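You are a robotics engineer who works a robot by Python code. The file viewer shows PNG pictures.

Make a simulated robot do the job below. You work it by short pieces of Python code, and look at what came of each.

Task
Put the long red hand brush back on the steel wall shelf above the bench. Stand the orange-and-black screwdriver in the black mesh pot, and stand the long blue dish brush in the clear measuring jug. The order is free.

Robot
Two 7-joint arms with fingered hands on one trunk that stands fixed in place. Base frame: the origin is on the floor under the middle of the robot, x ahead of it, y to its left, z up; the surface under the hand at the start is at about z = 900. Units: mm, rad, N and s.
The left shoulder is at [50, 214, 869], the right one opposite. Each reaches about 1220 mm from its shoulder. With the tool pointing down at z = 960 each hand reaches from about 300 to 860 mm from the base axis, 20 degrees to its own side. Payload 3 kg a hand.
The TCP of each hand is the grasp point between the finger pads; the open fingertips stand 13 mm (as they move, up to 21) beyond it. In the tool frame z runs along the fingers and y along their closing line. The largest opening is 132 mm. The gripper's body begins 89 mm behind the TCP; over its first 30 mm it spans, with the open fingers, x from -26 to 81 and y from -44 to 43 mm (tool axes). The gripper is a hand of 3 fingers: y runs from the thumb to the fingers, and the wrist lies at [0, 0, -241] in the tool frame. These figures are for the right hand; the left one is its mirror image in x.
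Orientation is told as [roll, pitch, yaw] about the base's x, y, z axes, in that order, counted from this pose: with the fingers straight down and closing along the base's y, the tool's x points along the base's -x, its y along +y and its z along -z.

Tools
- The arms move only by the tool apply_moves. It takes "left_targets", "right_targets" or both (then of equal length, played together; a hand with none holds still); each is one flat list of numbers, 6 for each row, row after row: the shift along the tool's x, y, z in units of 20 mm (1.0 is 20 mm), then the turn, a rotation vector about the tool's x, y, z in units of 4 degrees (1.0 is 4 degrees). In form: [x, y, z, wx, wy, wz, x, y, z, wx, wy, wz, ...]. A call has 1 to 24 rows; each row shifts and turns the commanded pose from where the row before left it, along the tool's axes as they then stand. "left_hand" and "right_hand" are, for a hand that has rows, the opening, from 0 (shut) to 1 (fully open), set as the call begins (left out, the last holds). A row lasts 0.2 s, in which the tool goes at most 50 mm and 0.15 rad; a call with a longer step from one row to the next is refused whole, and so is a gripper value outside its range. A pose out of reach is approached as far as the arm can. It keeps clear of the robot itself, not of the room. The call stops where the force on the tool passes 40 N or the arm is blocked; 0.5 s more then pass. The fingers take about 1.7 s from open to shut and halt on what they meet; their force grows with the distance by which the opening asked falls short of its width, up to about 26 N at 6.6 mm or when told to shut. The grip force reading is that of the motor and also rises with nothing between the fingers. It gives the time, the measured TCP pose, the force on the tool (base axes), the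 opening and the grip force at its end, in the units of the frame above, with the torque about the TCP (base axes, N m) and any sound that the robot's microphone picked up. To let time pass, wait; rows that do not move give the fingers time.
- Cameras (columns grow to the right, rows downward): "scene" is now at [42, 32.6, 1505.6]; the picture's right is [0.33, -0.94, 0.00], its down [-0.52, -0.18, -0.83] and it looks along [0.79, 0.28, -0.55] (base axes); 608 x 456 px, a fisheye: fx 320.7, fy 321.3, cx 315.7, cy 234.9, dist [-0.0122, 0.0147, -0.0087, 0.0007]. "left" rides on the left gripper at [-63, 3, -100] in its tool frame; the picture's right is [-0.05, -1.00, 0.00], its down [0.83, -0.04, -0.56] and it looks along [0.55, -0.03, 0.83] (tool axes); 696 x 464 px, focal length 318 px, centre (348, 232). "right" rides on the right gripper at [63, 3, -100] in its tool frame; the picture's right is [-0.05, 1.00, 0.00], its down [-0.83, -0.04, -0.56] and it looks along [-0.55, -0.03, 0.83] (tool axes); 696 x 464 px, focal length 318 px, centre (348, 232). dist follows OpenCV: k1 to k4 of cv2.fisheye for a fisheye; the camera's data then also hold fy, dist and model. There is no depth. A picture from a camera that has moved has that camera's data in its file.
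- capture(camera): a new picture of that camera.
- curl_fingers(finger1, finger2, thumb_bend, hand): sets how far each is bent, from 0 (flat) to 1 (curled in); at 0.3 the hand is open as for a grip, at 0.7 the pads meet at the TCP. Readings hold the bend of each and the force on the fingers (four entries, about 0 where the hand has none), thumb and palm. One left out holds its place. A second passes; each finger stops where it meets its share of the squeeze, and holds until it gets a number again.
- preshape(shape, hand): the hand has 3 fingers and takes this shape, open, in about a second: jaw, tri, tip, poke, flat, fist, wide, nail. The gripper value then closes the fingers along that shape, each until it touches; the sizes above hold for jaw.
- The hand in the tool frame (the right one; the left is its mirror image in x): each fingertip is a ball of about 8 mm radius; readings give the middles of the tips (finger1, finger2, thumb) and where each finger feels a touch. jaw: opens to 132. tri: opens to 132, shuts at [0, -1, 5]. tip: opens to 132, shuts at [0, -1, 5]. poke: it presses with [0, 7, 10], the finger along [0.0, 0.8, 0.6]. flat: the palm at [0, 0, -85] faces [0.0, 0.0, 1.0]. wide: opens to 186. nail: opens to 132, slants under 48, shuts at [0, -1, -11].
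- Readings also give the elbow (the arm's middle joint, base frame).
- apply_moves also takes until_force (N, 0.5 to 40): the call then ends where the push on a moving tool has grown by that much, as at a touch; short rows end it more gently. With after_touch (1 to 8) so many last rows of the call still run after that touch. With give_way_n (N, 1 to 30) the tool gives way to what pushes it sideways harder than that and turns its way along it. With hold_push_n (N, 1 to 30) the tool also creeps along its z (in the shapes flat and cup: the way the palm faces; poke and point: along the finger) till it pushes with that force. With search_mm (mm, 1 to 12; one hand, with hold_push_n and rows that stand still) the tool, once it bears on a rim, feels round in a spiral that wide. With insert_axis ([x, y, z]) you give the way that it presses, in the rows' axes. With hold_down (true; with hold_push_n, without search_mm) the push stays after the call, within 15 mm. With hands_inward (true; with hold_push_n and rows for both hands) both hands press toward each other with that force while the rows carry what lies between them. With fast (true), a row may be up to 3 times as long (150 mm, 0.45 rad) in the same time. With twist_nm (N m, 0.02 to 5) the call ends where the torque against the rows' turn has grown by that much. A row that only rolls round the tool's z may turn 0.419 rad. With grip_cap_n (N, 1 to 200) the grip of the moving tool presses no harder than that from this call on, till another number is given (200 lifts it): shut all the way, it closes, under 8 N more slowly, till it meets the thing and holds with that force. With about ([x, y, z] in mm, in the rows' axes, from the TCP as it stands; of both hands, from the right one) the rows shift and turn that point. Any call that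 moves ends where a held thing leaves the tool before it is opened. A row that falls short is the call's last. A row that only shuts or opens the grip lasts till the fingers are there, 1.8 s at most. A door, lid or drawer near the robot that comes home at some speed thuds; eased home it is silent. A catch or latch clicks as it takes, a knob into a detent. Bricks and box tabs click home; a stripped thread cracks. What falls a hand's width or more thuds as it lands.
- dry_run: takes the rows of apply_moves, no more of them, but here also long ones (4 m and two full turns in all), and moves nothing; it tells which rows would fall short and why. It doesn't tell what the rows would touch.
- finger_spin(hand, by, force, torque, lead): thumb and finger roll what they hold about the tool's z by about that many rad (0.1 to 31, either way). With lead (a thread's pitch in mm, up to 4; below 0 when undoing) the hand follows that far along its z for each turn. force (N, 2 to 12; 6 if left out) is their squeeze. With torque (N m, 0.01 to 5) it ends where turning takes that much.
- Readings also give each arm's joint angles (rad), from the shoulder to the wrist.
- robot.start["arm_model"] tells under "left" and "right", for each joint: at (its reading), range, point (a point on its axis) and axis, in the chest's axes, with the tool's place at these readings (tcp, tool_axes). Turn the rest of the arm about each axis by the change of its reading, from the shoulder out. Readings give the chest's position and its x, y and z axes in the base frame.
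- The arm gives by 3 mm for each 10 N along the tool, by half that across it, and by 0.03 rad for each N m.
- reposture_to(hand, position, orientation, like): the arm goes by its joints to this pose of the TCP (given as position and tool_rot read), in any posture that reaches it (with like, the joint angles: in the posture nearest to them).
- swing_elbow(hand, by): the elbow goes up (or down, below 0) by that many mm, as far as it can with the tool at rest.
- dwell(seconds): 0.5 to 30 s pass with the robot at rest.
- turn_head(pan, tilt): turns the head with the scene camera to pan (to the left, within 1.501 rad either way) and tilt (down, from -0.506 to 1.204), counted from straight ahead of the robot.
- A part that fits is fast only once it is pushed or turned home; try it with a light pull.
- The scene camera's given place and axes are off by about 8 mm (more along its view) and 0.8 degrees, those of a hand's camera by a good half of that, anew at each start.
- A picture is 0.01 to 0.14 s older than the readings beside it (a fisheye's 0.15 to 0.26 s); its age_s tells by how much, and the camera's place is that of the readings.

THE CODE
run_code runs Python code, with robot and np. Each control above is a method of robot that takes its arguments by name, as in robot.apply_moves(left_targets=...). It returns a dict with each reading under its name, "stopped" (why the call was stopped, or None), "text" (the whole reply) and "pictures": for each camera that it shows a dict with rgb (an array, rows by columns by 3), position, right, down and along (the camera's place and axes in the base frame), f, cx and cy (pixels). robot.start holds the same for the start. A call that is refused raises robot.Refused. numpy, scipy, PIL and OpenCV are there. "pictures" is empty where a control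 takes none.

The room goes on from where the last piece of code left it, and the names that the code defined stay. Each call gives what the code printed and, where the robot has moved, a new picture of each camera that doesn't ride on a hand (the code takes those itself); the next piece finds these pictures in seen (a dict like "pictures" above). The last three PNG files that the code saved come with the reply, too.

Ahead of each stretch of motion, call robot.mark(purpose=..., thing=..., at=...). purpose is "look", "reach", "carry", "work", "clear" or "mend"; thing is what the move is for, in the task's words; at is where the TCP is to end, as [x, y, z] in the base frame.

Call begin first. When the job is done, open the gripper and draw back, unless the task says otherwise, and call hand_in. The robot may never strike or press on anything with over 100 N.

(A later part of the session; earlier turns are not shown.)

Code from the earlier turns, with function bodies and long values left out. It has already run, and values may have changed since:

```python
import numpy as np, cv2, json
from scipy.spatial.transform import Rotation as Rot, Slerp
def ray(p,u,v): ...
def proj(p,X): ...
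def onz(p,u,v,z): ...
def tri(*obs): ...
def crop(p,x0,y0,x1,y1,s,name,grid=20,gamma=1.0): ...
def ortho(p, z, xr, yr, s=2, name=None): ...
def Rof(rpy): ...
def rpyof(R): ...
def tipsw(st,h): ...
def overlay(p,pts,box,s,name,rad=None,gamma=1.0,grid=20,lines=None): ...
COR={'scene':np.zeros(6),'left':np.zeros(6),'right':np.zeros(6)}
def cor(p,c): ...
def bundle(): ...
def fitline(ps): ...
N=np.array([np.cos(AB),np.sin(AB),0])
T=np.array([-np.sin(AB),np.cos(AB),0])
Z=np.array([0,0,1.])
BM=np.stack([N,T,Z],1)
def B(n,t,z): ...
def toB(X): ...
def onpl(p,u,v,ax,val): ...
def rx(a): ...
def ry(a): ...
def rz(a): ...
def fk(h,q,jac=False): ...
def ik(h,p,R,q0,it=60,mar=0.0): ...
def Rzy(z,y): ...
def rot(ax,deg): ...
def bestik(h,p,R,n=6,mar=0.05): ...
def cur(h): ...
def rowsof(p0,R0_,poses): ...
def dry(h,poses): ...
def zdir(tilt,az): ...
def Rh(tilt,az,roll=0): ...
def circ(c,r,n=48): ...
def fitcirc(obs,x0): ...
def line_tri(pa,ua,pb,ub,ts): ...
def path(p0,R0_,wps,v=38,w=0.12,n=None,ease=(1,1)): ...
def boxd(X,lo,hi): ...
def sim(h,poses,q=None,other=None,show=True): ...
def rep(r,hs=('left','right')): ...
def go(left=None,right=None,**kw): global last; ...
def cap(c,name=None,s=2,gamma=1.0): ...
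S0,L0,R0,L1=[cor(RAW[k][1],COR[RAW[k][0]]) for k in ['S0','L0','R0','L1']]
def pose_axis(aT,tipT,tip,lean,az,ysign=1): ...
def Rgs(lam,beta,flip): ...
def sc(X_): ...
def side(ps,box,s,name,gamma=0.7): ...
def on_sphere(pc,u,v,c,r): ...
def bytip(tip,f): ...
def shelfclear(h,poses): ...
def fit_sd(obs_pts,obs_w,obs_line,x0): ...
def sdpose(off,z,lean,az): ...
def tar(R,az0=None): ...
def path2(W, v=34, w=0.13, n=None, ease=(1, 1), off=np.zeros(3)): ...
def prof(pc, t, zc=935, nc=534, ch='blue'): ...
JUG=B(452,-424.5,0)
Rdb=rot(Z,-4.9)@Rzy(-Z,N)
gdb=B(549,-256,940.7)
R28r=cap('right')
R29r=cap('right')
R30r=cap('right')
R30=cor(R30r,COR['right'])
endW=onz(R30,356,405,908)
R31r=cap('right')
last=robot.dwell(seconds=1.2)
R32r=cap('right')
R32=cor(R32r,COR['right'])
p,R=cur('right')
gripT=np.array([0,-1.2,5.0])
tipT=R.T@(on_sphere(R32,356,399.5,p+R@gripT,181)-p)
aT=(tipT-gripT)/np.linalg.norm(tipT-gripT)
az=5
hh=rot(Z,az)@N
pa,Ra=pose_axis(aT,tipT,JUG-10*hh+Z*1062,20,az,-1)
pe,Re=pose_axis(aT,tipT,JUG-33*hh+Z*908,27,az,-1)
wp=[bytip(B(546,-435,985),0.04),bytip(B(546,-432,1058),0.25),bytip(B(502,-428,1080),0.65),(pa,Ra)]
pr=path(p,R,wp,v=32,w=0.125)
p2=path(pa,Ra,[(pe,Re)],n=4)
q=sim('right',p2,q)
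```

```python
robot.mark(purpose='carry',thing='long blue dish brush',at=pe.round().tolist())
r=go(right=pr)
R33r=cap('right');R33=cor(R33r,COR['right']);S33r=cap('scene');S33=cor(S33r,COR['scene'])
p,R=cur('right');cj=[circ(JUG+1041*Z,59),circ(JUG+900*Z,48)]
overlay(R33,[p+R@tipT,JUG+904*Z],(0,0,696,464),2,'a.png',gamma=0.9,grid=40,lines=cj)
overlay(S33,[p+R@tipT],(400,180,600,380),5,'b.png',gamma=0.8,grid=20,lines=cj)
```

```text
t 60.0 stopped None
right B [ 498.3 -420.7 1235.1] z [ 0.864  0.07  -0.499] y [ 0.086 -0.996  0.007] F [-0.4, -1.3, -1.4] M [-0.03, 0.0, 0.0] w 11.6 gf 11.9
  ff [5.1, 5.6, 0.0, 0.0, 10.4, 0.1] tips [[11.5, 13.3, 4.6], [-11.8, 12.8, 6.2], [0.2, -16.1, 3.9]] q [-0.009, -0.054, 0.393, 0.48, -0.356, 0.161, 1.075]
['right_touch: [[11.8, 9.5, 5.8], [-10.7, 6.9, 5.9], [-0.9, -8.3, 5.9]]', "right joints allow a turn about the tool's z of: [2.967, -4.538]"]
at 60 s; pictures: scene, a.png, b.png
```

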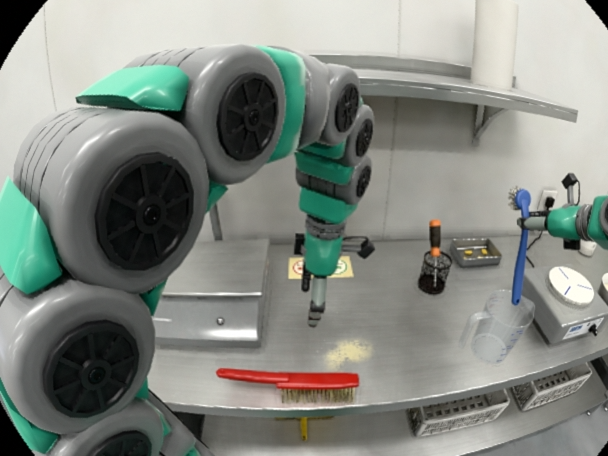

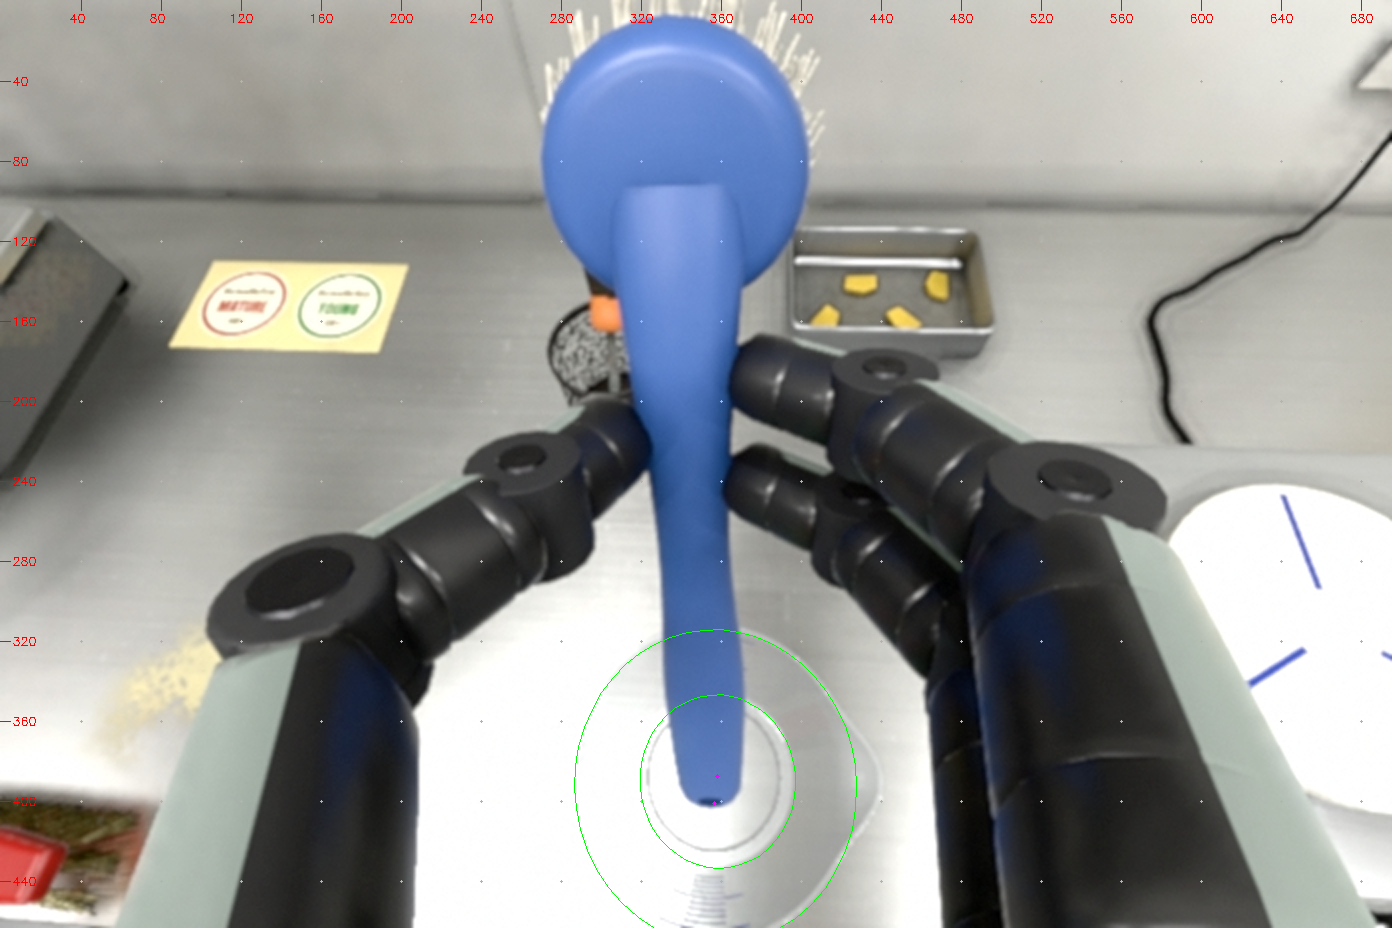

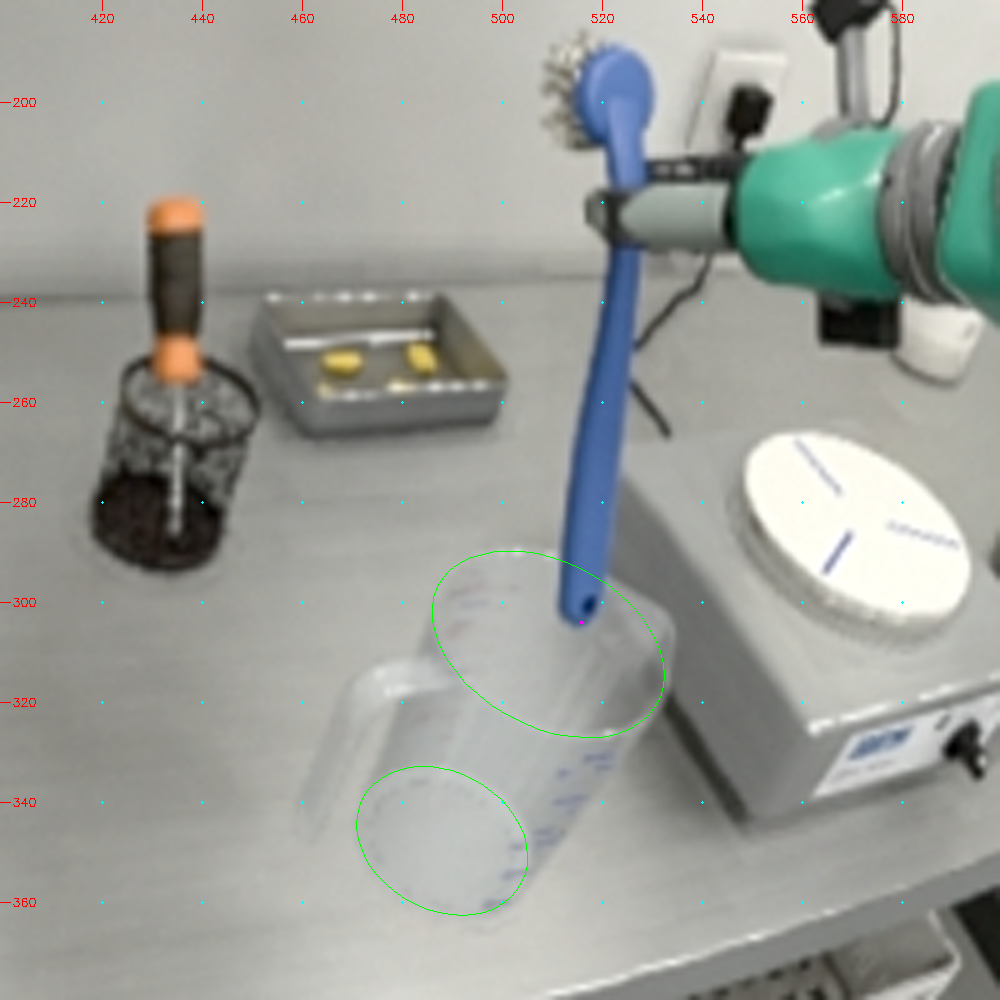

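```python
r=go(right=path(*cur('right'),[(pe+14*Z,Re)],v=30))
r=go(right=[(pe+k*Z,Re) for k in (10,6,3,0,-3,-6,-9,-11)],until_force=2.0)
p,R=cur('right');print(toB(p+R@tipT-JUG))
R34r=cap('right');R34=cor(R34r,COR['right']);S34r=cap('scene');S34=cor(S34r,COR['scene'])
overlay(R34,[p+R@tipT],(0,0,696,464),2,'a.png',gamma=1.2,grid=40,lines=cj)
overlay(S34,[p+R@tipT],(440,230,600,380),6,'b.png',gamma=0.9,grid=20,lines=cj)
```

```text
t 62.1 stopped None
right B [ 497.  -421.7 1085.4] z [ 0.798  0.074 -0.598] y [ 0.091 -0.996 -0.002] F [-0.3, 0.7, -1.3] M [0.02, 0.0, -0.04] w 11.6 gf 12.1
  ff [5.0, 5.5, 0.1, 0.0, 10.3, 0.0] tips [[11.5, 13.3, 4.6], [-11.8, 12.8, 6.2], [0.2, -16.1, 3.9]] q [0.148, 0.0, 0.391, 0.555, -0.387, 0.077, 0.995]
['right_touch: [[12.0, 9.0, 6.2], [-11.3, 6.6, 5.9], [0.2, -9.3, 4.2]]', "right joints allow a turn about the tool's z of: [3.316, -4.712]"]
t 64.5 stopped stopped in row 8 (right hand): the force on the tool changed by as much as was asked; the commanded pose now lies on the row's line, as far along as the tool got
right B [ 498.3 -421.4 1061.9] z [ 0.797  0.061 -0.601] y [ 0.08  -0.997  0.005] F [0.1, 0.1, 1.0] M [0.0, 0.06, -0.01] w 11.5 gf 12.5
  ff [4.4, 6.2, 0.1, 0.1, 10.4, 0.0] tips [[12.0, 14.5, 6.2], [-11.6, 13.1, 5.2], [0.2, -16.1, 3.9]] q [0.169, 0.01, 0.38, 0.571, -0.389, 0.049, 0.986]
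['right_touch: [[11.5, 8.7, 5.8], [-11.1, 7.2, 5.4], [-0.2, -9.1, 6.4]]', "right joints allow a turn about the tool's z of: [3.491, -4.712]", "stopped in row 8 (right hand): the force on the tool changed by as much as was asked; the commanded pose now lies on the row's line, as far along as the tool got"]
[-32.1  -2.5 897.8]
at 65 s; pictures: scene, a.png, b.png
```

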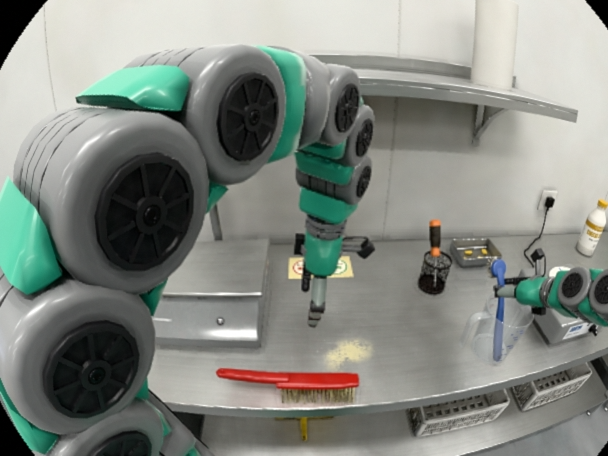

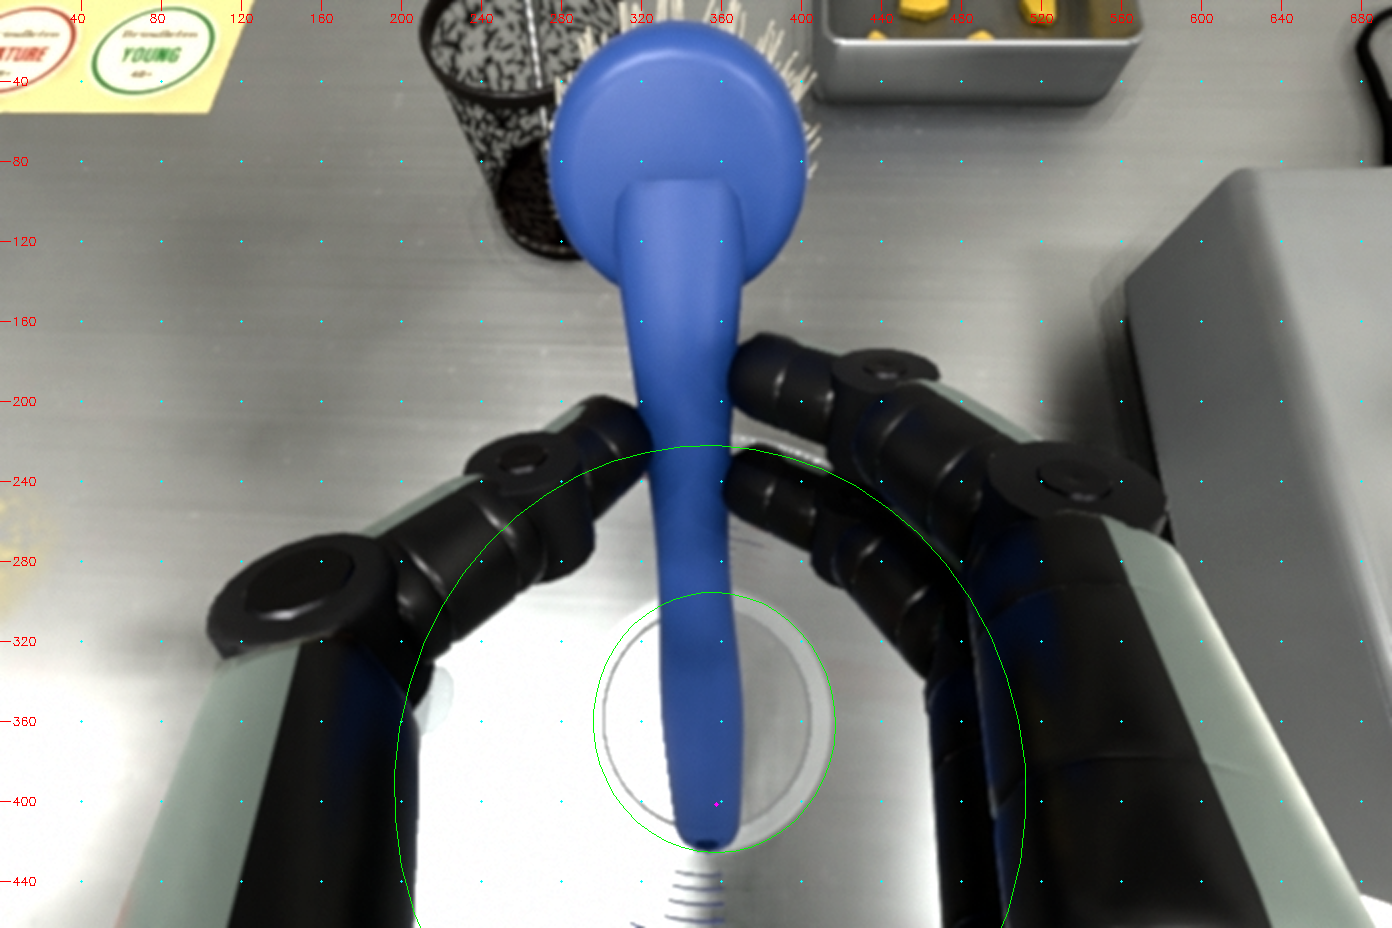

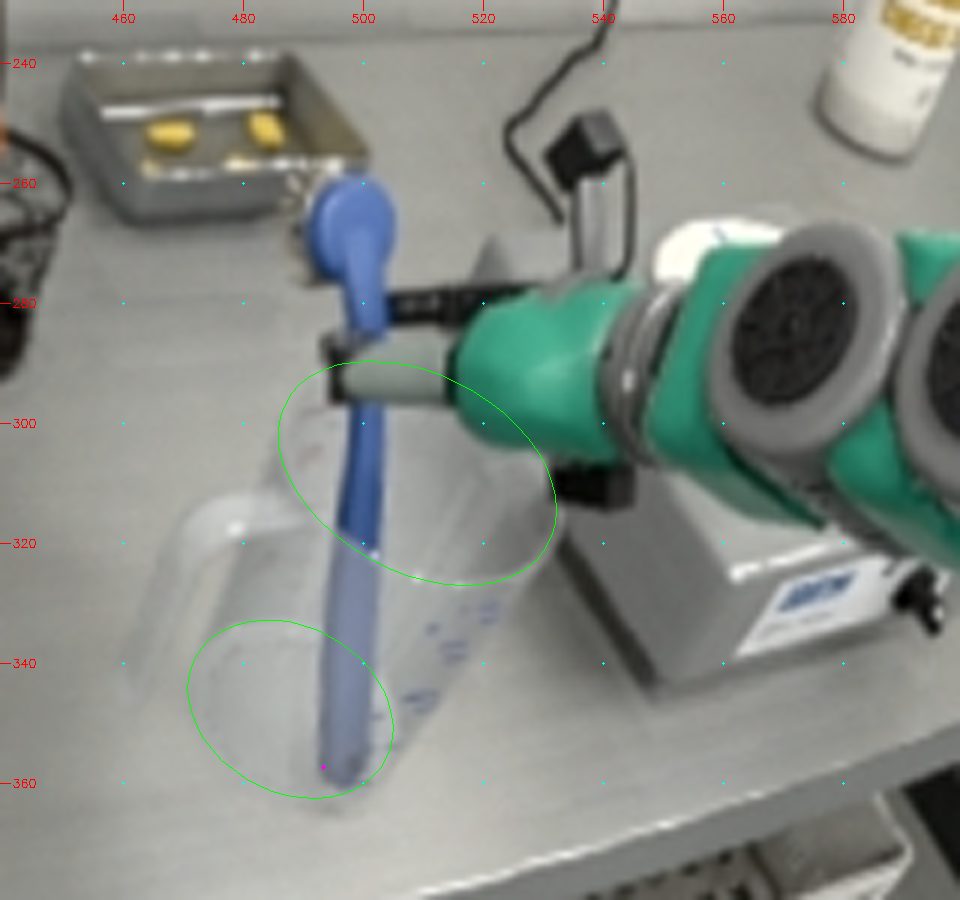

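```python
p,R=cur('right')
robot.mark(purpose='clear',thing='long blue dish brush',at=(p-70*R[:,2]).round().tolist())
r=go(right=[(p,R)],right_hand=0.22)
R35r=cap('right');R35=cor(R35r,COR['right']);S35r=cap('scene');S35=cor(S35r,COR['scene'])
overlay(R35,[],(0,0,696,464),2,'a.png',gamma=1.2,grid=40,lines=cj)
overlay(S35,[],(440,230,600,380),6,'b.png',gamma=0.9,grid=20,lines=cj)
```

```text
t 65.8 stopped None
right B [ 498.1 -421.3 1061.9] z [ 0.797  0.061 -0.601] y [ 0.08  -0.997  0.005] F [-1.4, -1.2, 0.7] M [0.0, 0.02, 0.02] w 28.3 gf 0.0
  ff [0.0, 0.6, 0.1, 0.1, 0.0, 0.0] tips [[12.3, 23.4, 5.9], [-12.2, 23.1, 4.6], [0.3, -22.5, 4.5]] q [0.171, 0.01, 0.38, 0.571, -0.391, 0.047, 0.984]
['right_touch: [-, [-11.0, 23.1, 14.1], -]', "right joints allow a turn about the tool's z of: [3.491, -4.712]"]
at 66 s; pictures: scene, a.png, b.png
```

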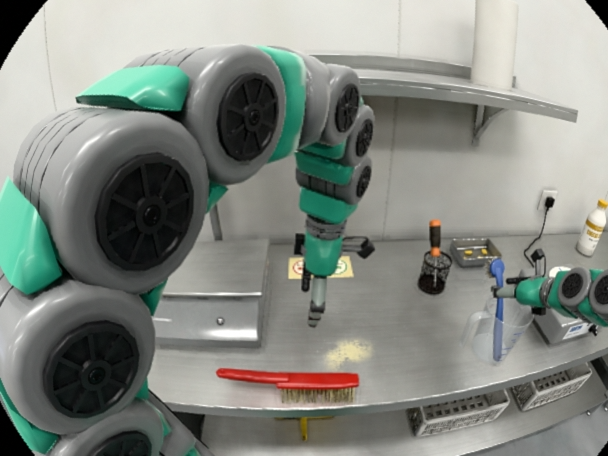

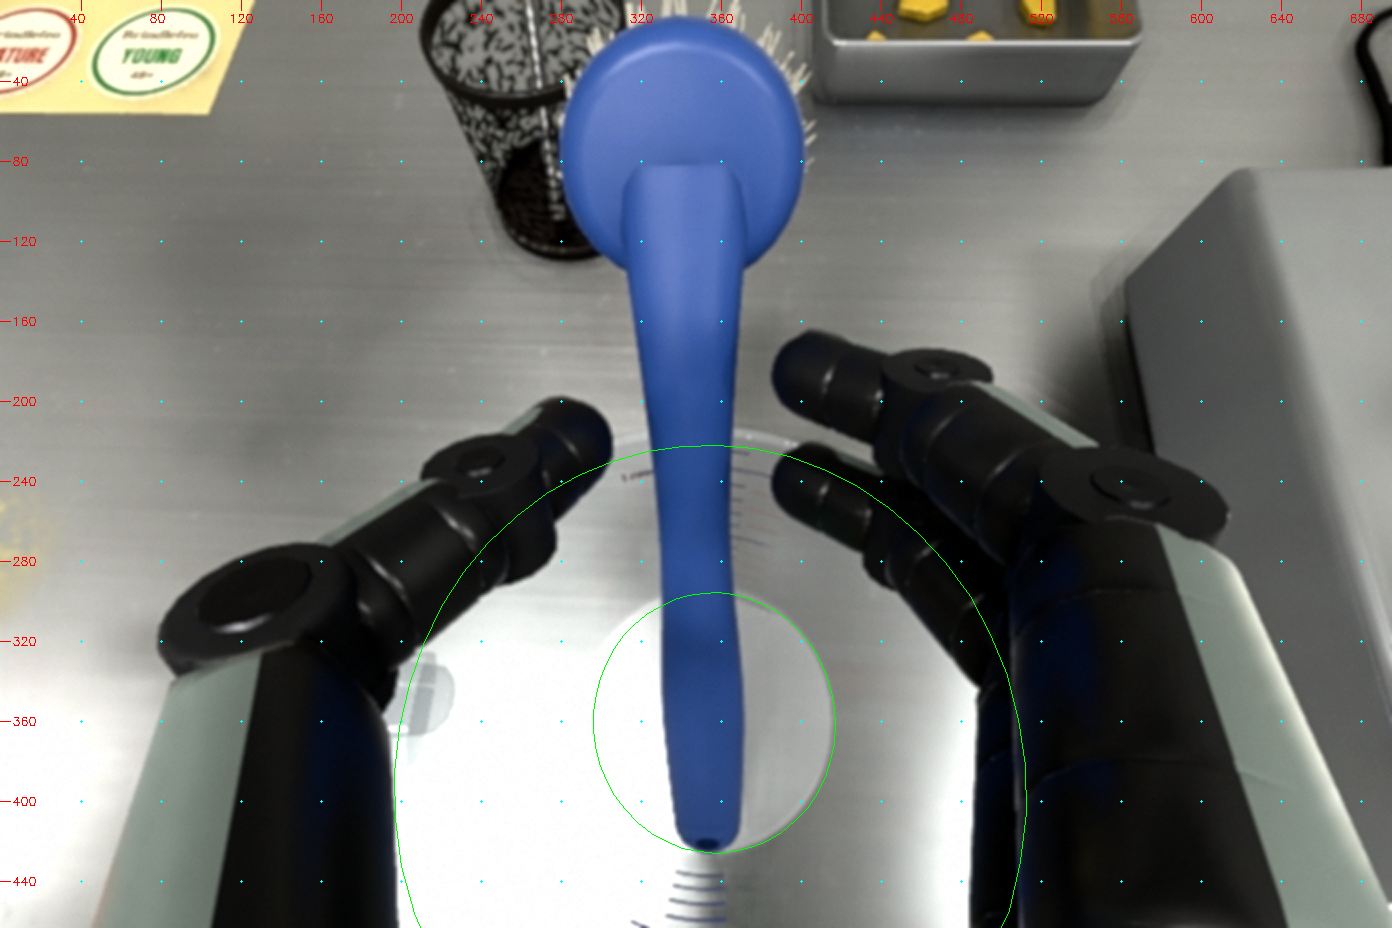

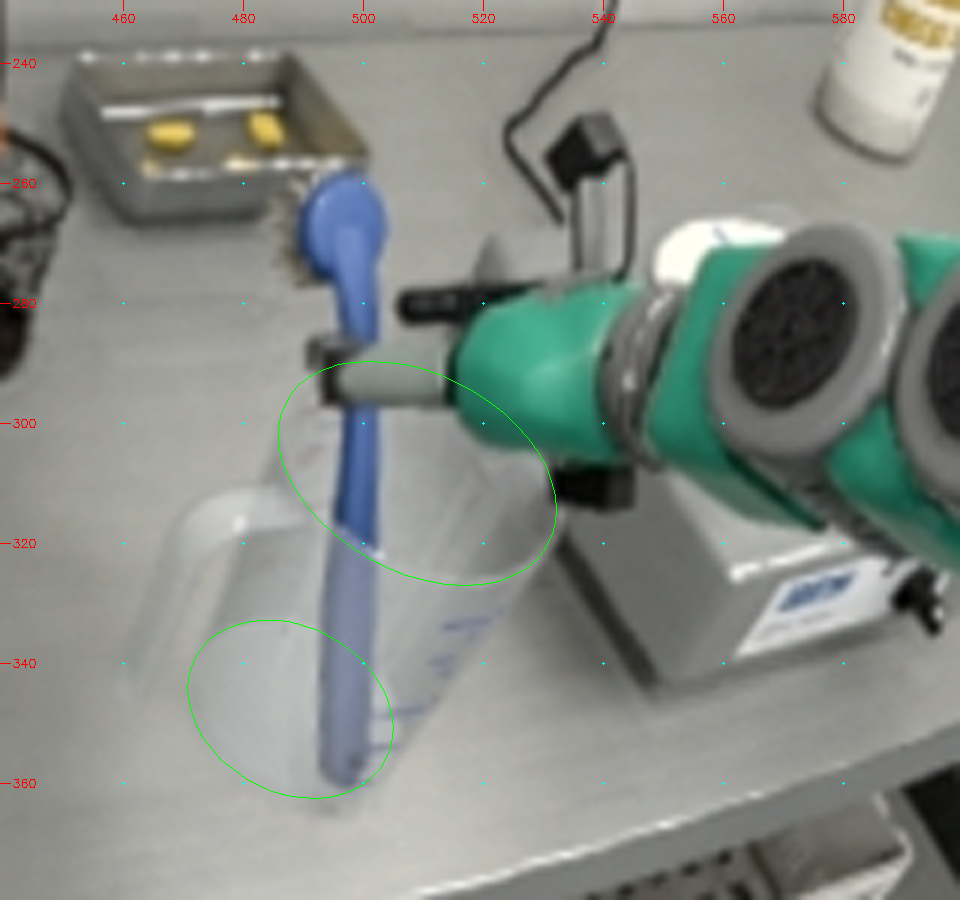

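```python
L36r=cap('left');L36=cor(L36r,COR['left'])
def redmask(pc):
    c=pc['rgb'].astype(float);return (c[...,0]-c[...,1])/(c.sum(-1)+30)
def rprof(pc,t,zc=948,nc=386):
    ns=np.arange(nc-45,nc+45,0.1);uv=proj(pc,np.array([B(n_,t,zc) for n_ in ns])).astype(np.float32)
    b=cv2.remap(redmask(pc).astype(np.float32),uv[None,:,0],uv[None,:,1],cv2.INTER_LINEAR)[0]
    i=np.where(b>0.55*np.percentile(b,85))[0];o_=pc['position']@BM
    return [(ns[k],(ns[k]-o_[0])/(zc-o_[2])) for k in (i[0],i[-1])]
for t in (-55,-20,0,20,50,100,150,190):
    out=[]
    for nm,pc in (('L36',L36),('L0',L0),('S',S35),('R33',R33)):
        try:
            e=rprof(pc,t);out.append((nm,[(round(a,1),round(np.degrees(np.arctan(b)))) for a,b in e]))
        except Exception as ex: pass
    print(t,str(out).replace('np.float64',''))
crop(L36r,360,0,520,290,4,'a.png',gamma=1.0)
```

```text
-55 [('L0', [((355.9), 44), ((397.2), 40)]), ('S', [((365.6), -30), ((399.5), -32)]), ('R33', [((367.6), 11), ((397.8), 7)])]
-20 [('L36', [((361.2), 20), ((403.8), 11)]), ('L0', [((353.8), 44), ((400.1), 40)]), ('S', [((364.3), -29), ((402.2), -32)]), ('R33', [((418.2), 4), ((429.2), 2)])]
0 [('L36', [((362.6), 20), ((403.9), 11)]), ('L0', [((355.1), 44), ((401.1), 39)]), ('S', [((364.8), -29), ((402.8), -32)])]
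20 [('L36', [((363.4), 20), ((400.3), 12)]), ('L0', [((362.4), 43), ((405.7), 39)]), ('S', [((364.7), -29), ((404.1), -32)])]
50 [('L36', [((365.0), 19), ((401.8), 12)]), ('L0', [((363.3), 43), ((406.8), 39)]), ('S', [((367.1), -30), ((405.8), -33)])]
100 [('L36', [((371.3), 18), ((395.2), 13)]), ('L0', [((361.6), 43), ((394.0), 40)]), ('S', [((380.5), -31), ((407.7), -33)])]
150 [('L36', [((372.6), 18), ((396.5), 13)]), ('L0', [((362.9), 43), ((393.5), 40)]), ('S', [((385.9), -31), ((412.0), -33)])]
190 [('L36', [((374.5), 18), ((396.8), 13)]), ('L0', [((363.5), 43), ((391.7), 40)]), ('S', [((390.8), -31), ((414.0), -33)])]
at 66 s; pictures: a.png
```

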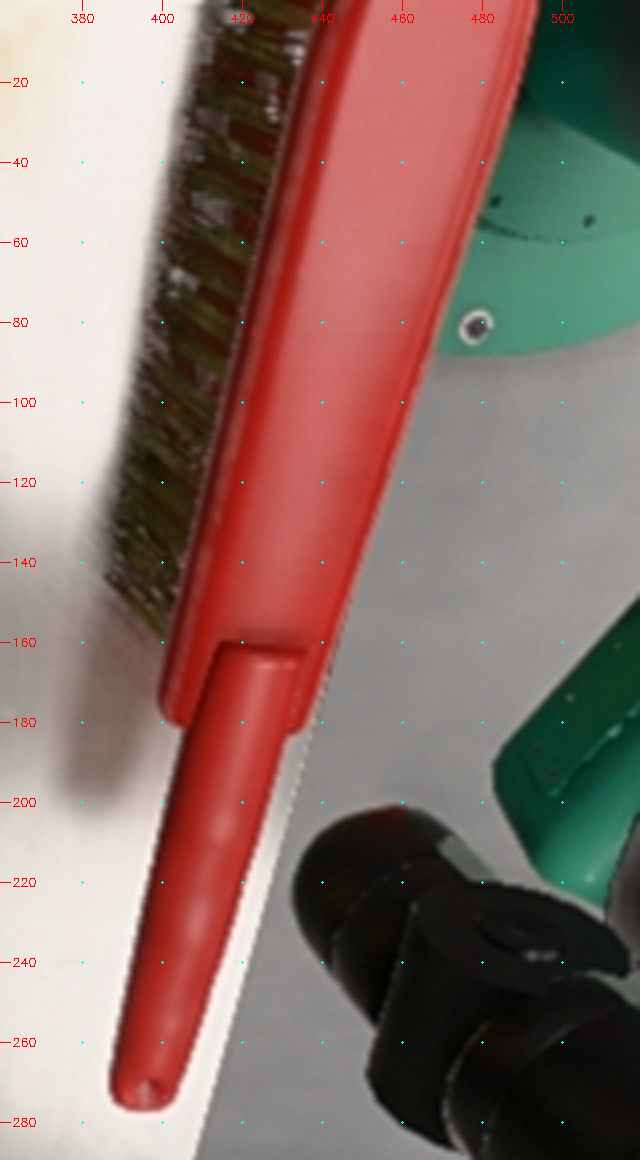

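```python
TILT=57;AZG=87.7
def Rl(tilt,az): return Rh(tilt,az,180)
p,R=cur('left');a0=tar(R,90);a0[2]%=360;print(a0,(Rl(TILT,AZG).T@BM).round(2))
gR=B(383.6,22,944.5);preL=B(380,-72,997)
W=[[*(p@BM),*a0],[415,-40,1065,32,89,180],[*(preL@BM),TILT,AZG,180]]
pl=path2(W,v=28,w=0.12)
pR,RR_=cur('right');b0=tar(RR_);b0[2]%=360
Wr=[[*(pR@BM),*b0],[*((pR-45*RR_[:,2]+8*Z)@BM),*b0],[430,-520,1170,42,-15,b0[2]]]
pr=path2(Wr,v=28,w=0.12,n=len(pl))
ql=np.array(last['left_joint angles']);qr=np.array(last['right_joint angles'])
for a,b in zip(pl,pr):
    qr=ik('right',*b,qr)[0];ql=sim('left',[a],ql,other=qr)
print(qr.round(2))
print(robot.dry_run(left_targets=rowsof(*cur('left'),pl),right_targets=rowsof(*cur('right'),pr))['text'])
ql=sim('left',path(preL,Rl(TILT,AZG),[(gR,Rl(TILT,AZG))],n=3),ql,other=qr)
W=[[*(gR@BM),TILT,AZG,180],[390,25,1040,TILT,AZG-2,180],[450,110,1300,TILT,62,180],[490,170,1520,TILT,46,180],[620,205,1555,TILT,42,180],[748,225,1520,TILT,42,180],[748,225,1498,TILT,42,180]]
pc_=path2(W,v=42,w=0.12);print(len(pc_))
sim('left',pc_,ql,other=qr);
```

```text
[  7.62033868  90.         180.12251971] [[ 0.02  0.54  0.84]
 [ 1.   -0.04  0.  ]
 [ 0.03  0.84 -0.54]]
0 [447.0, 4.0, 1105.0] [-0.18, -0.01, -0.06, 0.43, -0.03, 0.51, 0.56] err 0 0.0 shelf 171 13 arm 292
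0 [440.0, -7.0, 1098.0] [-0.22, 0.01, -0.1, 0.42, -0.01, 0.52, 0.59] err 0 0.0 shelf 182 13 arm 291
0 [431.0, -20.0, 1088.0] [-0.26, 0.03, -0.15, 0.41, 0.02, 0.54, 0.63] err 0 0.0 shelf 198 13 arm 281
0 [422.0, -32.0, 1075.0] [-0.3, 0.05, -0.2, 0.41, 0.04, 0.56, 0.67] err 0 0.0 shelf 218 13 arm 241
0 [413.0, -42.0, 1062.0] [-0.33, 0.07, -0.25, 0.4, 0.06, 0.58, 0.71] err 0 0.0 shelf 238 12 arm 201
0 [404.0, -51.0, 1048.0] [-0.35, 0.09, -0.29, 0.39, 0.07, 0.6, 0.75] err 0 0.0 shelf 258 12 arm 162
0 [396.0, -60.0, 1031.0] [-0.37, 0.12, -0.33, 0.38, 0.09, 0.61, 0.79] err 0 0.0 shelf 283 12 arm 135
0 [388.0, -66.0, 1015.0] [-0.38, 0.15, -0.36, 0.36, 0.1, 0.63, 0.83] err 0 0.0 shelf 309 12 arm 124
0 [383.0, -70.0, 1003.0] [-0.39, 0.16, -0.38, 0.36, 0.1, 0.64, 0.85] err 0 0.0 shelf 328 12 arm 122
0 [380.0, -72.0, 997.0] [-0.39, 0.17, -0.39, 0.35, 0.1, 0.65, 0.87] err 0 0.0 shelf 338 12 arm 122
[ 0.18 -0.03  0.2   0.47 -0.21  0.22  1.26]
every row is in reach
left fingertips at the last pose, as now bent (base frame): [[418.0, 91.0, 984.0], [414.0, 103.0, 1004.0], [338.0, 68.0, 994.0]]
right fingertips at the last pose, as now bent (base frame): [[612.0, -338.0, 1175.0], [594.0, -341.0, 1160.0], [596.0, -294.0, 1168.0]]
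0 [381.0, -45.0, 982.0] [-0.41, 0.16, -0.4, 0.39, 0.11, 0.61, 0.85] err 0 0.0 shelf 347 12 arm 144
1 [383.0, -0.0, 957.0] [-0.44, 0.15, -0.4, 0.45, 0.13, 0.55, 0.82] err 0 0.0 shelf 362 12 arm 139
2 [384.0, 22.0, 944.0] [-0.45, 0.15, -0.4, 0.48, 0.13, 0.52, 0.81] err 0 0.0 shelf 366 11 arm 138
24
0 [384.0, 22.0, 960.0] [-0.45, 0.14, -0.4, 0.47, 0.12, 0.53, 0.79] err 0 0.0 shelf 360 12 arm 139
1 [386.0, 23.0, 991.0] [-0.44, 0.12, -0.39, 0.46, 0.08, 0.55, 0.75] err 0 0.0 shelf 342 12 arm 142
2 [389.0, 25.0, 1032.0] [-0.42, 0.1, -0.38, 0.45, 0.04, 0.58, 0.7] err 0 0.0 shelf 322 12 arm 148
3 [394.0, 29.0, 1073.0] [-0.41, 0.08, -0.37, 0.44, -0.02, 0.6, 0.63] err 0 0.0 shelf 305 13 arm 157
4 [402.0, 38.0, 1113.0] [-0.4, 0.06, -0.36, 0.43, -0.09, 0.61, 0.54] err 0 0.0 shelf 284 13 arm 167
5 [411.0, 52.0, 1151.0] [-0.4, 0.03, -0.35, 0.43, -0.17, 0.62, 0.45] err 0 0.0 shelf 268 13 arm 178
6 [422.0, 67.0, 1189.0] [-0.39, 0.01, -0.33, 0.42, -0.25, 0.61, 0.35] err 0 0.0 shelf 257 13 arm 191
7 [432.0, 83.0, 1226.0] [-0.38, -0.01, -0.31, 0.42, -0.34, 0.61, 0.24] err 0 0.0 shelf 246 14 arm 206
8 [442.0, 98.0, 1263.0] [-0.36, -0.03, -0.28, 0.41, -0.42, 0.61, 0.14] err 0 0.0 shelf 236 14 arm 224
9 [450.0, 111.0, 1302.0] [-0.34, -0.04, -0.25, 0.4, -0.5, 0.61, 0.03] err 0 0.0 shelf 230 14 arm 243
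10 [457.0, 121.0, 1342.0] [-0.33, -0.05, -0.22, 0.37, -0.58, 0.62, -0.07] err 0 0.0 shelf 230 14 arm 262
11 [462.0, 131.0, 1382.0] [-0.31, -0.05, -0.19, 0.35, -0.65, 0.63, -0.18] err 0 0.0 shelf 233 14 arm 280
12 [466.0, 140.0, 1422.0] [-0.3, -0.05, -0.17, 0.32, -0.72, 0.64, -0.3] err 0 0.0 shelf 240 14 arm 292
13 [472.0, 150.0, 1462.0] [-0.29, -0.04, -0.14, 0.28, -0.79, 0.66, -0.43] err 0 0.0 shelf 252 14 arm 292
14 [481.0, 161.0, 1501.0] [-0.27, -0.03, -0.12, 0.24, -0.86, 0.67, -0.57] err 0 0.0 shelf 265 14 arm 292
15 [504.0, 177.0, 1530.0] [-0.25, -0.01, -0.08, 0.2, -0.92, 0.66, -0.71] err 0 0.0 shelf 265 14 arm 291
16 [542.0, 188.0, 1544.0] [-0.22, 0.02, -0.05, 0.16, -0.96, 0.65, -0.8] err 0 0.0 shelf 245 14 arm 291
17 [582.0, 197.0, 1552.0] [-0.2, 0.05, -0.03, 0.12, -1.0, 0.65, -0.89] err 0 0.0 shelf 223 14 arm 290
18 [622.0, 205.0, 1555.0] [-0.18, 0.1, -0.01, 0.07, -1.03, 0.64, -0.99] err 0 0.0 shelf 201 14 arm 290
19 [663.0, 212.0, 1552.0] [-0.13, 0.17, -0.0, -0.02, -1.05, 0.66, -1.15] err 0 0.0 shelf 177 14 arm 290
20 [704.0, 219.0, 1545.0] [0.12, 0.2, -0.06, -0.07, -0.86, 0.68, -1.18] err 10 0.2 shelf 150 14 arm 293
21 [739.0, 224.0, 1532.0] [0.16, 0.23, -0.06, -0.09, -0.8, 0.68, -1.17] err 19 2.1 shelf 121 14 arm 294
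22 [748.0, 225.0, 1511.0] [0.16, 0.21, -0.05, -0.05, -0.8, 0.64, -1.11] err 1 0.1 shelf 112 14 arm 294
23 [748.0, 225.0, 1498.0] [0.12, 0.17, -0.03, 0.04, -0.78, 0.59, -0.98] err 0 0.0 shelf 100 14 arm 293
at 66 s; pictures: scene
```

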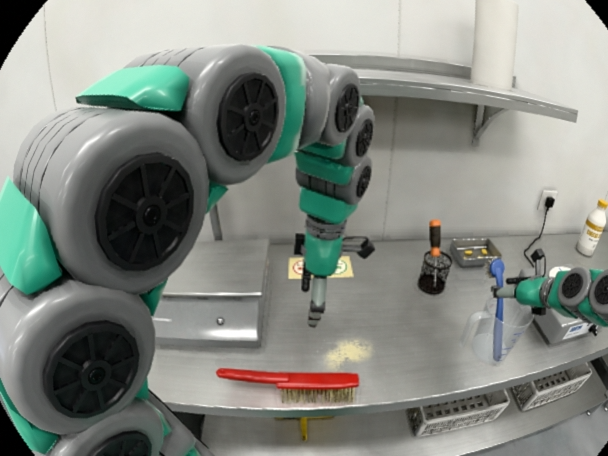

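```python
for tilt in (57,60,62):
  for az in (30,35,40,45):
    o_=[]
    for t in (120,170,220):
        q=np.array([-0.2,0.05,-0.03,0.12,-1.0,0.6,-0.89]);best=None
        for n_ in range(600,860,10):
            q,e,a=ik('left',B(n_,t,1528),Rl(tilt,az),q,mar=0.03)
            if e>1 or a>.3: break
            best=n_
        o_.append(best)
    print(tilt,az,o_,'need',round(648+20+97*np.cos(np.radians(az))+16*np.sin(np.radians(az))))
```

```text
57 30 [720, 740, 760] need 760
57 35 [700, 720, 740] need 757
57 40 [670, 700, 720] need 753
57 45 [None, 680, 700] need 748
60 30 [750, 770, 780] need 760
60 35 [730, 750, 770] need 757
60 40 [700, 730, 750] need 753
60 45 [680, 710, 730] need 748
62 30 [770, 790, 800] need 760
62 35 [750, 770, 780] need 757
62 40 [720, 750, 760] need 753
62 45 [700, 720, 740] need 748
at 66 s; pictures: none, as the robot has not moved
```

```python
TILT=60;AZG=87.7
gR=B(383.5,20,944.5);preL=B(380,-66,992)
W=[[*(p@BM),*a0],[415,-38,1060,32,89,180],[*(preL@BM),56,AZG,180]]
pl=path2(W,v=28,w=0.11)
pr=path2(Wr,v=24,w=0.12,n=len(pl))
print(len(pl),robot.dry_run(left_targets=rowsof(*cur('left'),pl),right_targets=rowsof(*cur('right'),pr))['text'])
print(dry('left',pl+path(preL,Rl(56,AZG),[(gR,Rl(TILT,AZG))],n=3)))
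robot.mark(purpose='reach',thing='long red hand brush',at=gR.round().tolist())
r=go(left=pl,right=pr)
L37r=cap('left');L37=cor(L37r,COR['left']);S37r=cap('scene');S37=cor(S37r,COR['scene'])
def rbox(t0,t1,w,z0,z1):
    c=lambda t,s,z:B(382.7+0.04*t+s*w/2,t,z)
    return [np.array([c(t,-1,z0),c(t,1,z0),c(t,1,z1),c(t,-1,z1),c(t,-1,z0)]) for t in (t0,t1)]
overlay(L37,[],(0,0,696,464),2,'a.png',gamma=0.6,grid=40,lines=rbox(-75,20,32,943.5,958.5))
overlay(S37,[L37['position'],cur('left')[0]],(260,260,560,420),4,'b.png',gamma=0.8,grid=20)
```

```text
10 every row is in reach
left fingertips at the last pose, as now bent (base frame): [[416.0, 96.0, 979.0], [412.0, 109.0, 999.0], [336.0, 73.0, 989.0]]
right fingertips at the last pose, as now bent (base frame): [[612.0, -338.0, 1175.0], [594.0, -341.0, 1160.0], [596.0, -294.0, 1168.0]]
every row is in reach
left fingertips at the last pose, as now bent (base frame): [[387.0, 178.0, 931.0], [383.0, 189.0, 952.0], [307.0, 154.0, 942.0]]
t 68.3 stopped None
left B [381.  -66.7 991.3] z [ 0.035  0.826 -0.563] y [ 0.999 -0.04   0.003] F [-0.3, -0.1, 0.2] M [-0.05, 0.0, -0.01] w 65.5 gf 0.0
  ff [0.0, 0.0, 0.1, 0.0, 0.0, 0.0] tips [[-12.1, 41.5, 5.2], [12.0, 40.4, 5.7], [0.7, -41.4, 4.7]] q [-0.391, 0.168, -0.394, 0.365, 0.117, 0.634, 0.86]
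right B [ 430.7 -520.6 1170.3] z [ 0.65  -0.172 -0.74 ] y [-0.252 -0.968  0.004] F [-0.1, 0.3, -0.2] M [0.0, -0.01, -0.04] w 28.3 gf 0.0
  ff [0.1, 0.0, 0.0, 0.0, 0.0, 0.0] tips [[12.3, 23.4, 5.9], [-12.2, 23.1, 4.6], [0.3, -22.5, 4.5]] q [0.188, -0.026, 0.201, 0.469, -0.185, 0.218, 1.237]
["left joints allow a turn about the tool's z of: [4.189, -2.269]", "right joints allow a turn about the tool's z of: [2.443, -4.887]"]
at 68 s; pictures: scene, a.png, b.png
```

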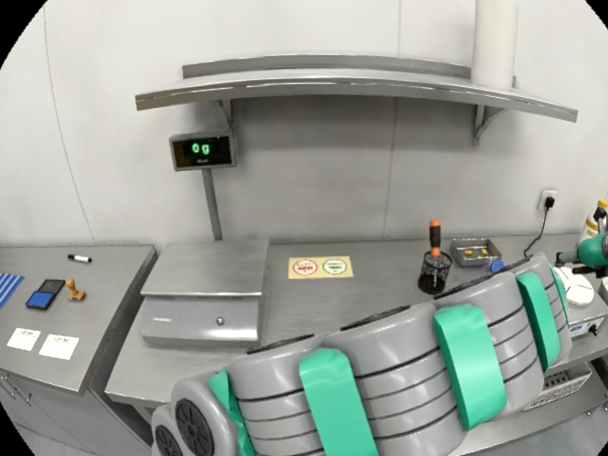

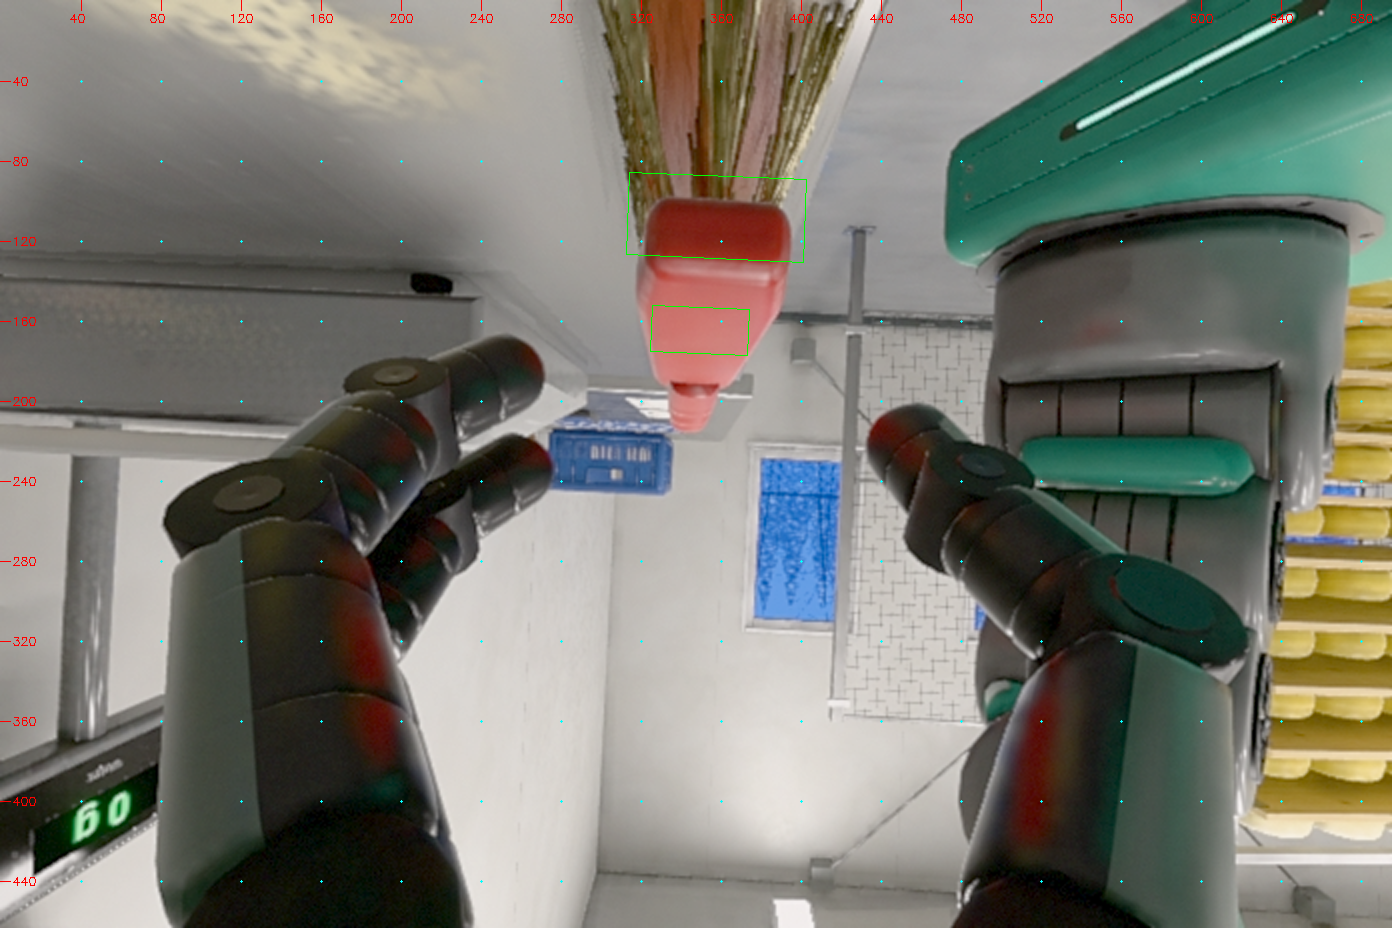

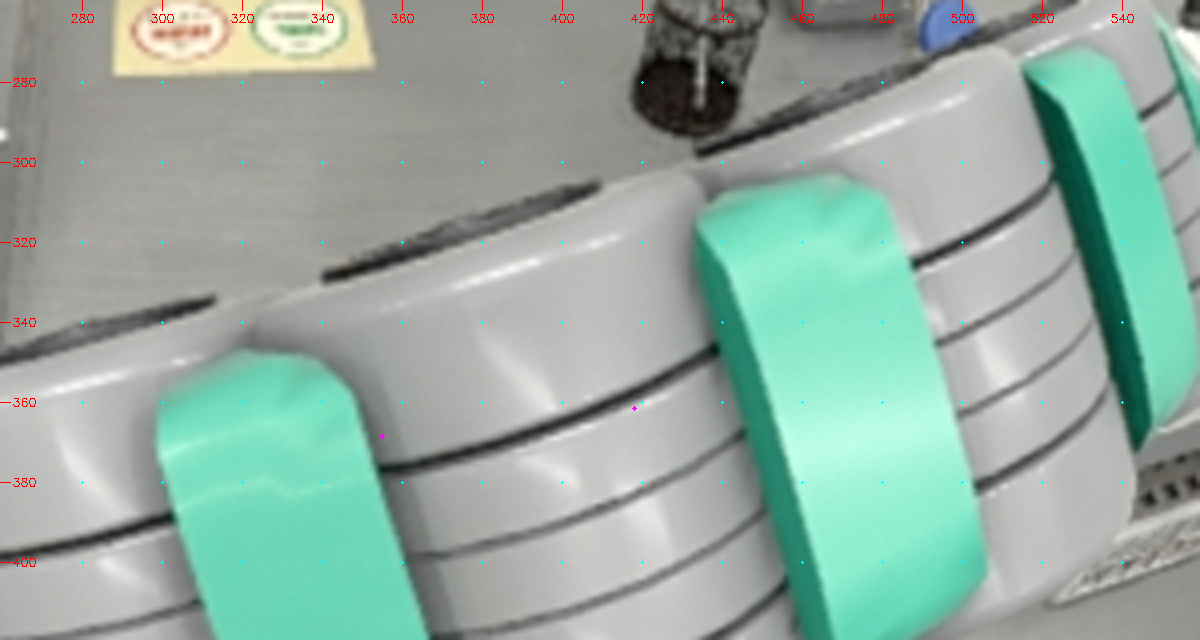

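```python
crop(L37r,290,0,450,230,5,'a.png',gamma=0.7,grid=10)
print(toB(L37['position']))
for nm,u,v,t in [('end bottom',358,98.5,-73),('end top',358,131,-74),('end l',322,115,-72),('end r',394.5,118,-72),('wide l',317.5,142,-45),('wide r',392,146,-45),('far top',347,191,60),('far top l',326,191,80),('far top r',368,192,80),('hend',343,215.5,200),('br l',298,0,-68),('br r',436,0,-68)]:
    print(nm,toB(onpl(L37,u,v,T,t)))
print('joint',toB(tri((L37,347,198),(L36,424,161),(L0,349.5,288))[0]))
print('endtop',toB(tri((L37,358,133),(L0,451,262),(S0,357,377.5))[0]))
```

```text
[ 379.6 -189.7  996.5]
end bottom [379.7 -73.  946.8]
end top [379.1 -74.  959. ]
end l [392.7 -72.  953. ]
end r [365.8 -72.  953. ]
wide l [397.2 -45.  955.4]
wide r [363.3 -45.  955.8]
far top [385.1  60.  963.2]
far top l [403.3  80.  961.3]
far top r [367.7  80.  960.6]
hend [391.7 200.  974.8]
br l [404.4 -68.  907.6]
br r [351.6 -68.  905.7]
joint [387.4  59.  966.7]
endtop [380.4 -73.1 958.3]
at 68 s; pictures: a.png
```

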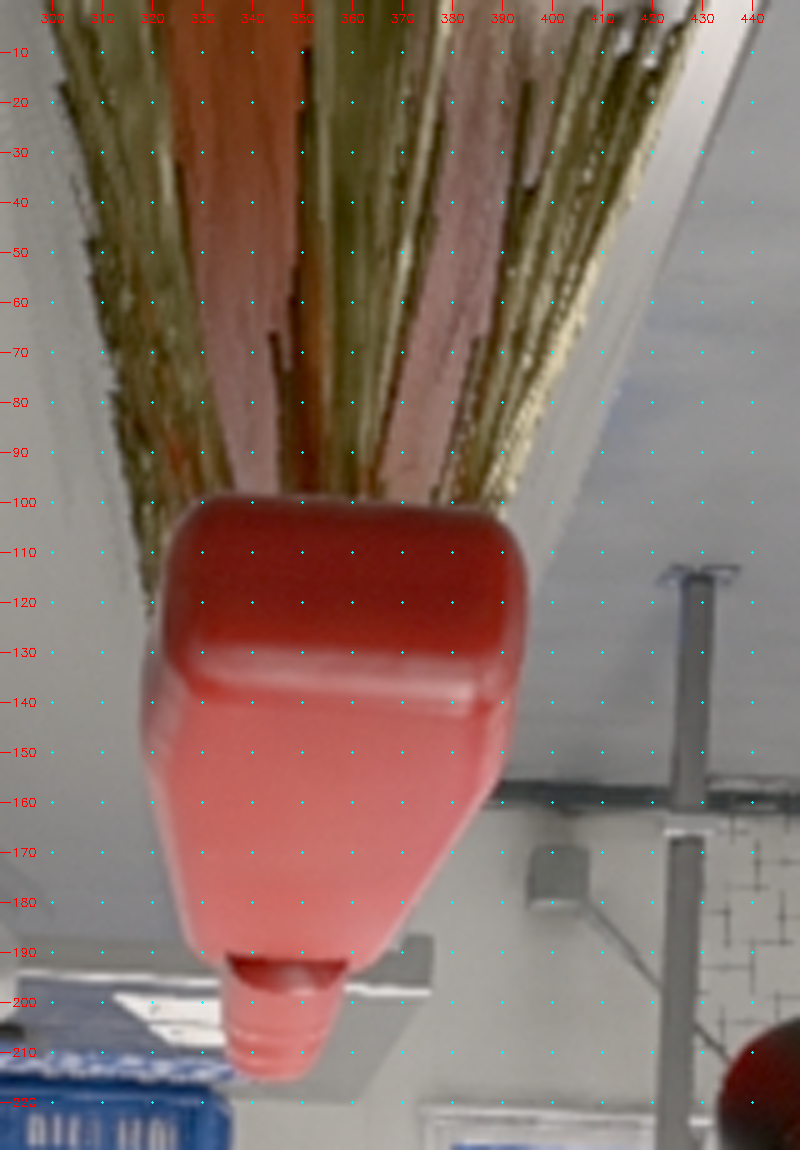

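```python
gR=B(383.3,18,946)
robot.mark(purpose='reach',thing='long red hand brush',at=gR.round().tolist())
r=go(left=path(*cur('left'),[(gR,Rl(TILT,AZG))],v=22),left_hand=0.45)
L38r=cap('left');L38=cor(L38r,COR['left'])
print(toB(L38['position']))
overlay(L38,list(tipsw(last,'left')),(0,0,696,464),2,'a.png',gamma=0.6,grid=40,lines=rbox(-73,20,34,946.5,961))
```

```text
t 70.2 stopped None
left B [382.   19.9 945.6] z [ 0.035  0.866 -0.498] y [ 0.999 -0.041 -0.001] F [0.2, -0.4, 0.7] M [-0.03, -0.03, -0.03] w 59.3 gf 0.0
  ff [0.0, 0.1, 0.0, 0.0, 0.1, 0.0] tips [[-12.1, 38.4, 4.9], [12.8, 37.2, 4.7], [0.0, -39.0, 3.4]] q [-0.449, 0.161, -0.417, 0.466, 0.133, 0.534, 0.815]
["left joints allow a turn about the tool's z of: [4.538, -2.269]"]
[ 380.2 -103.1  942.4]
at 70 s; pictures: scene, a.png
```

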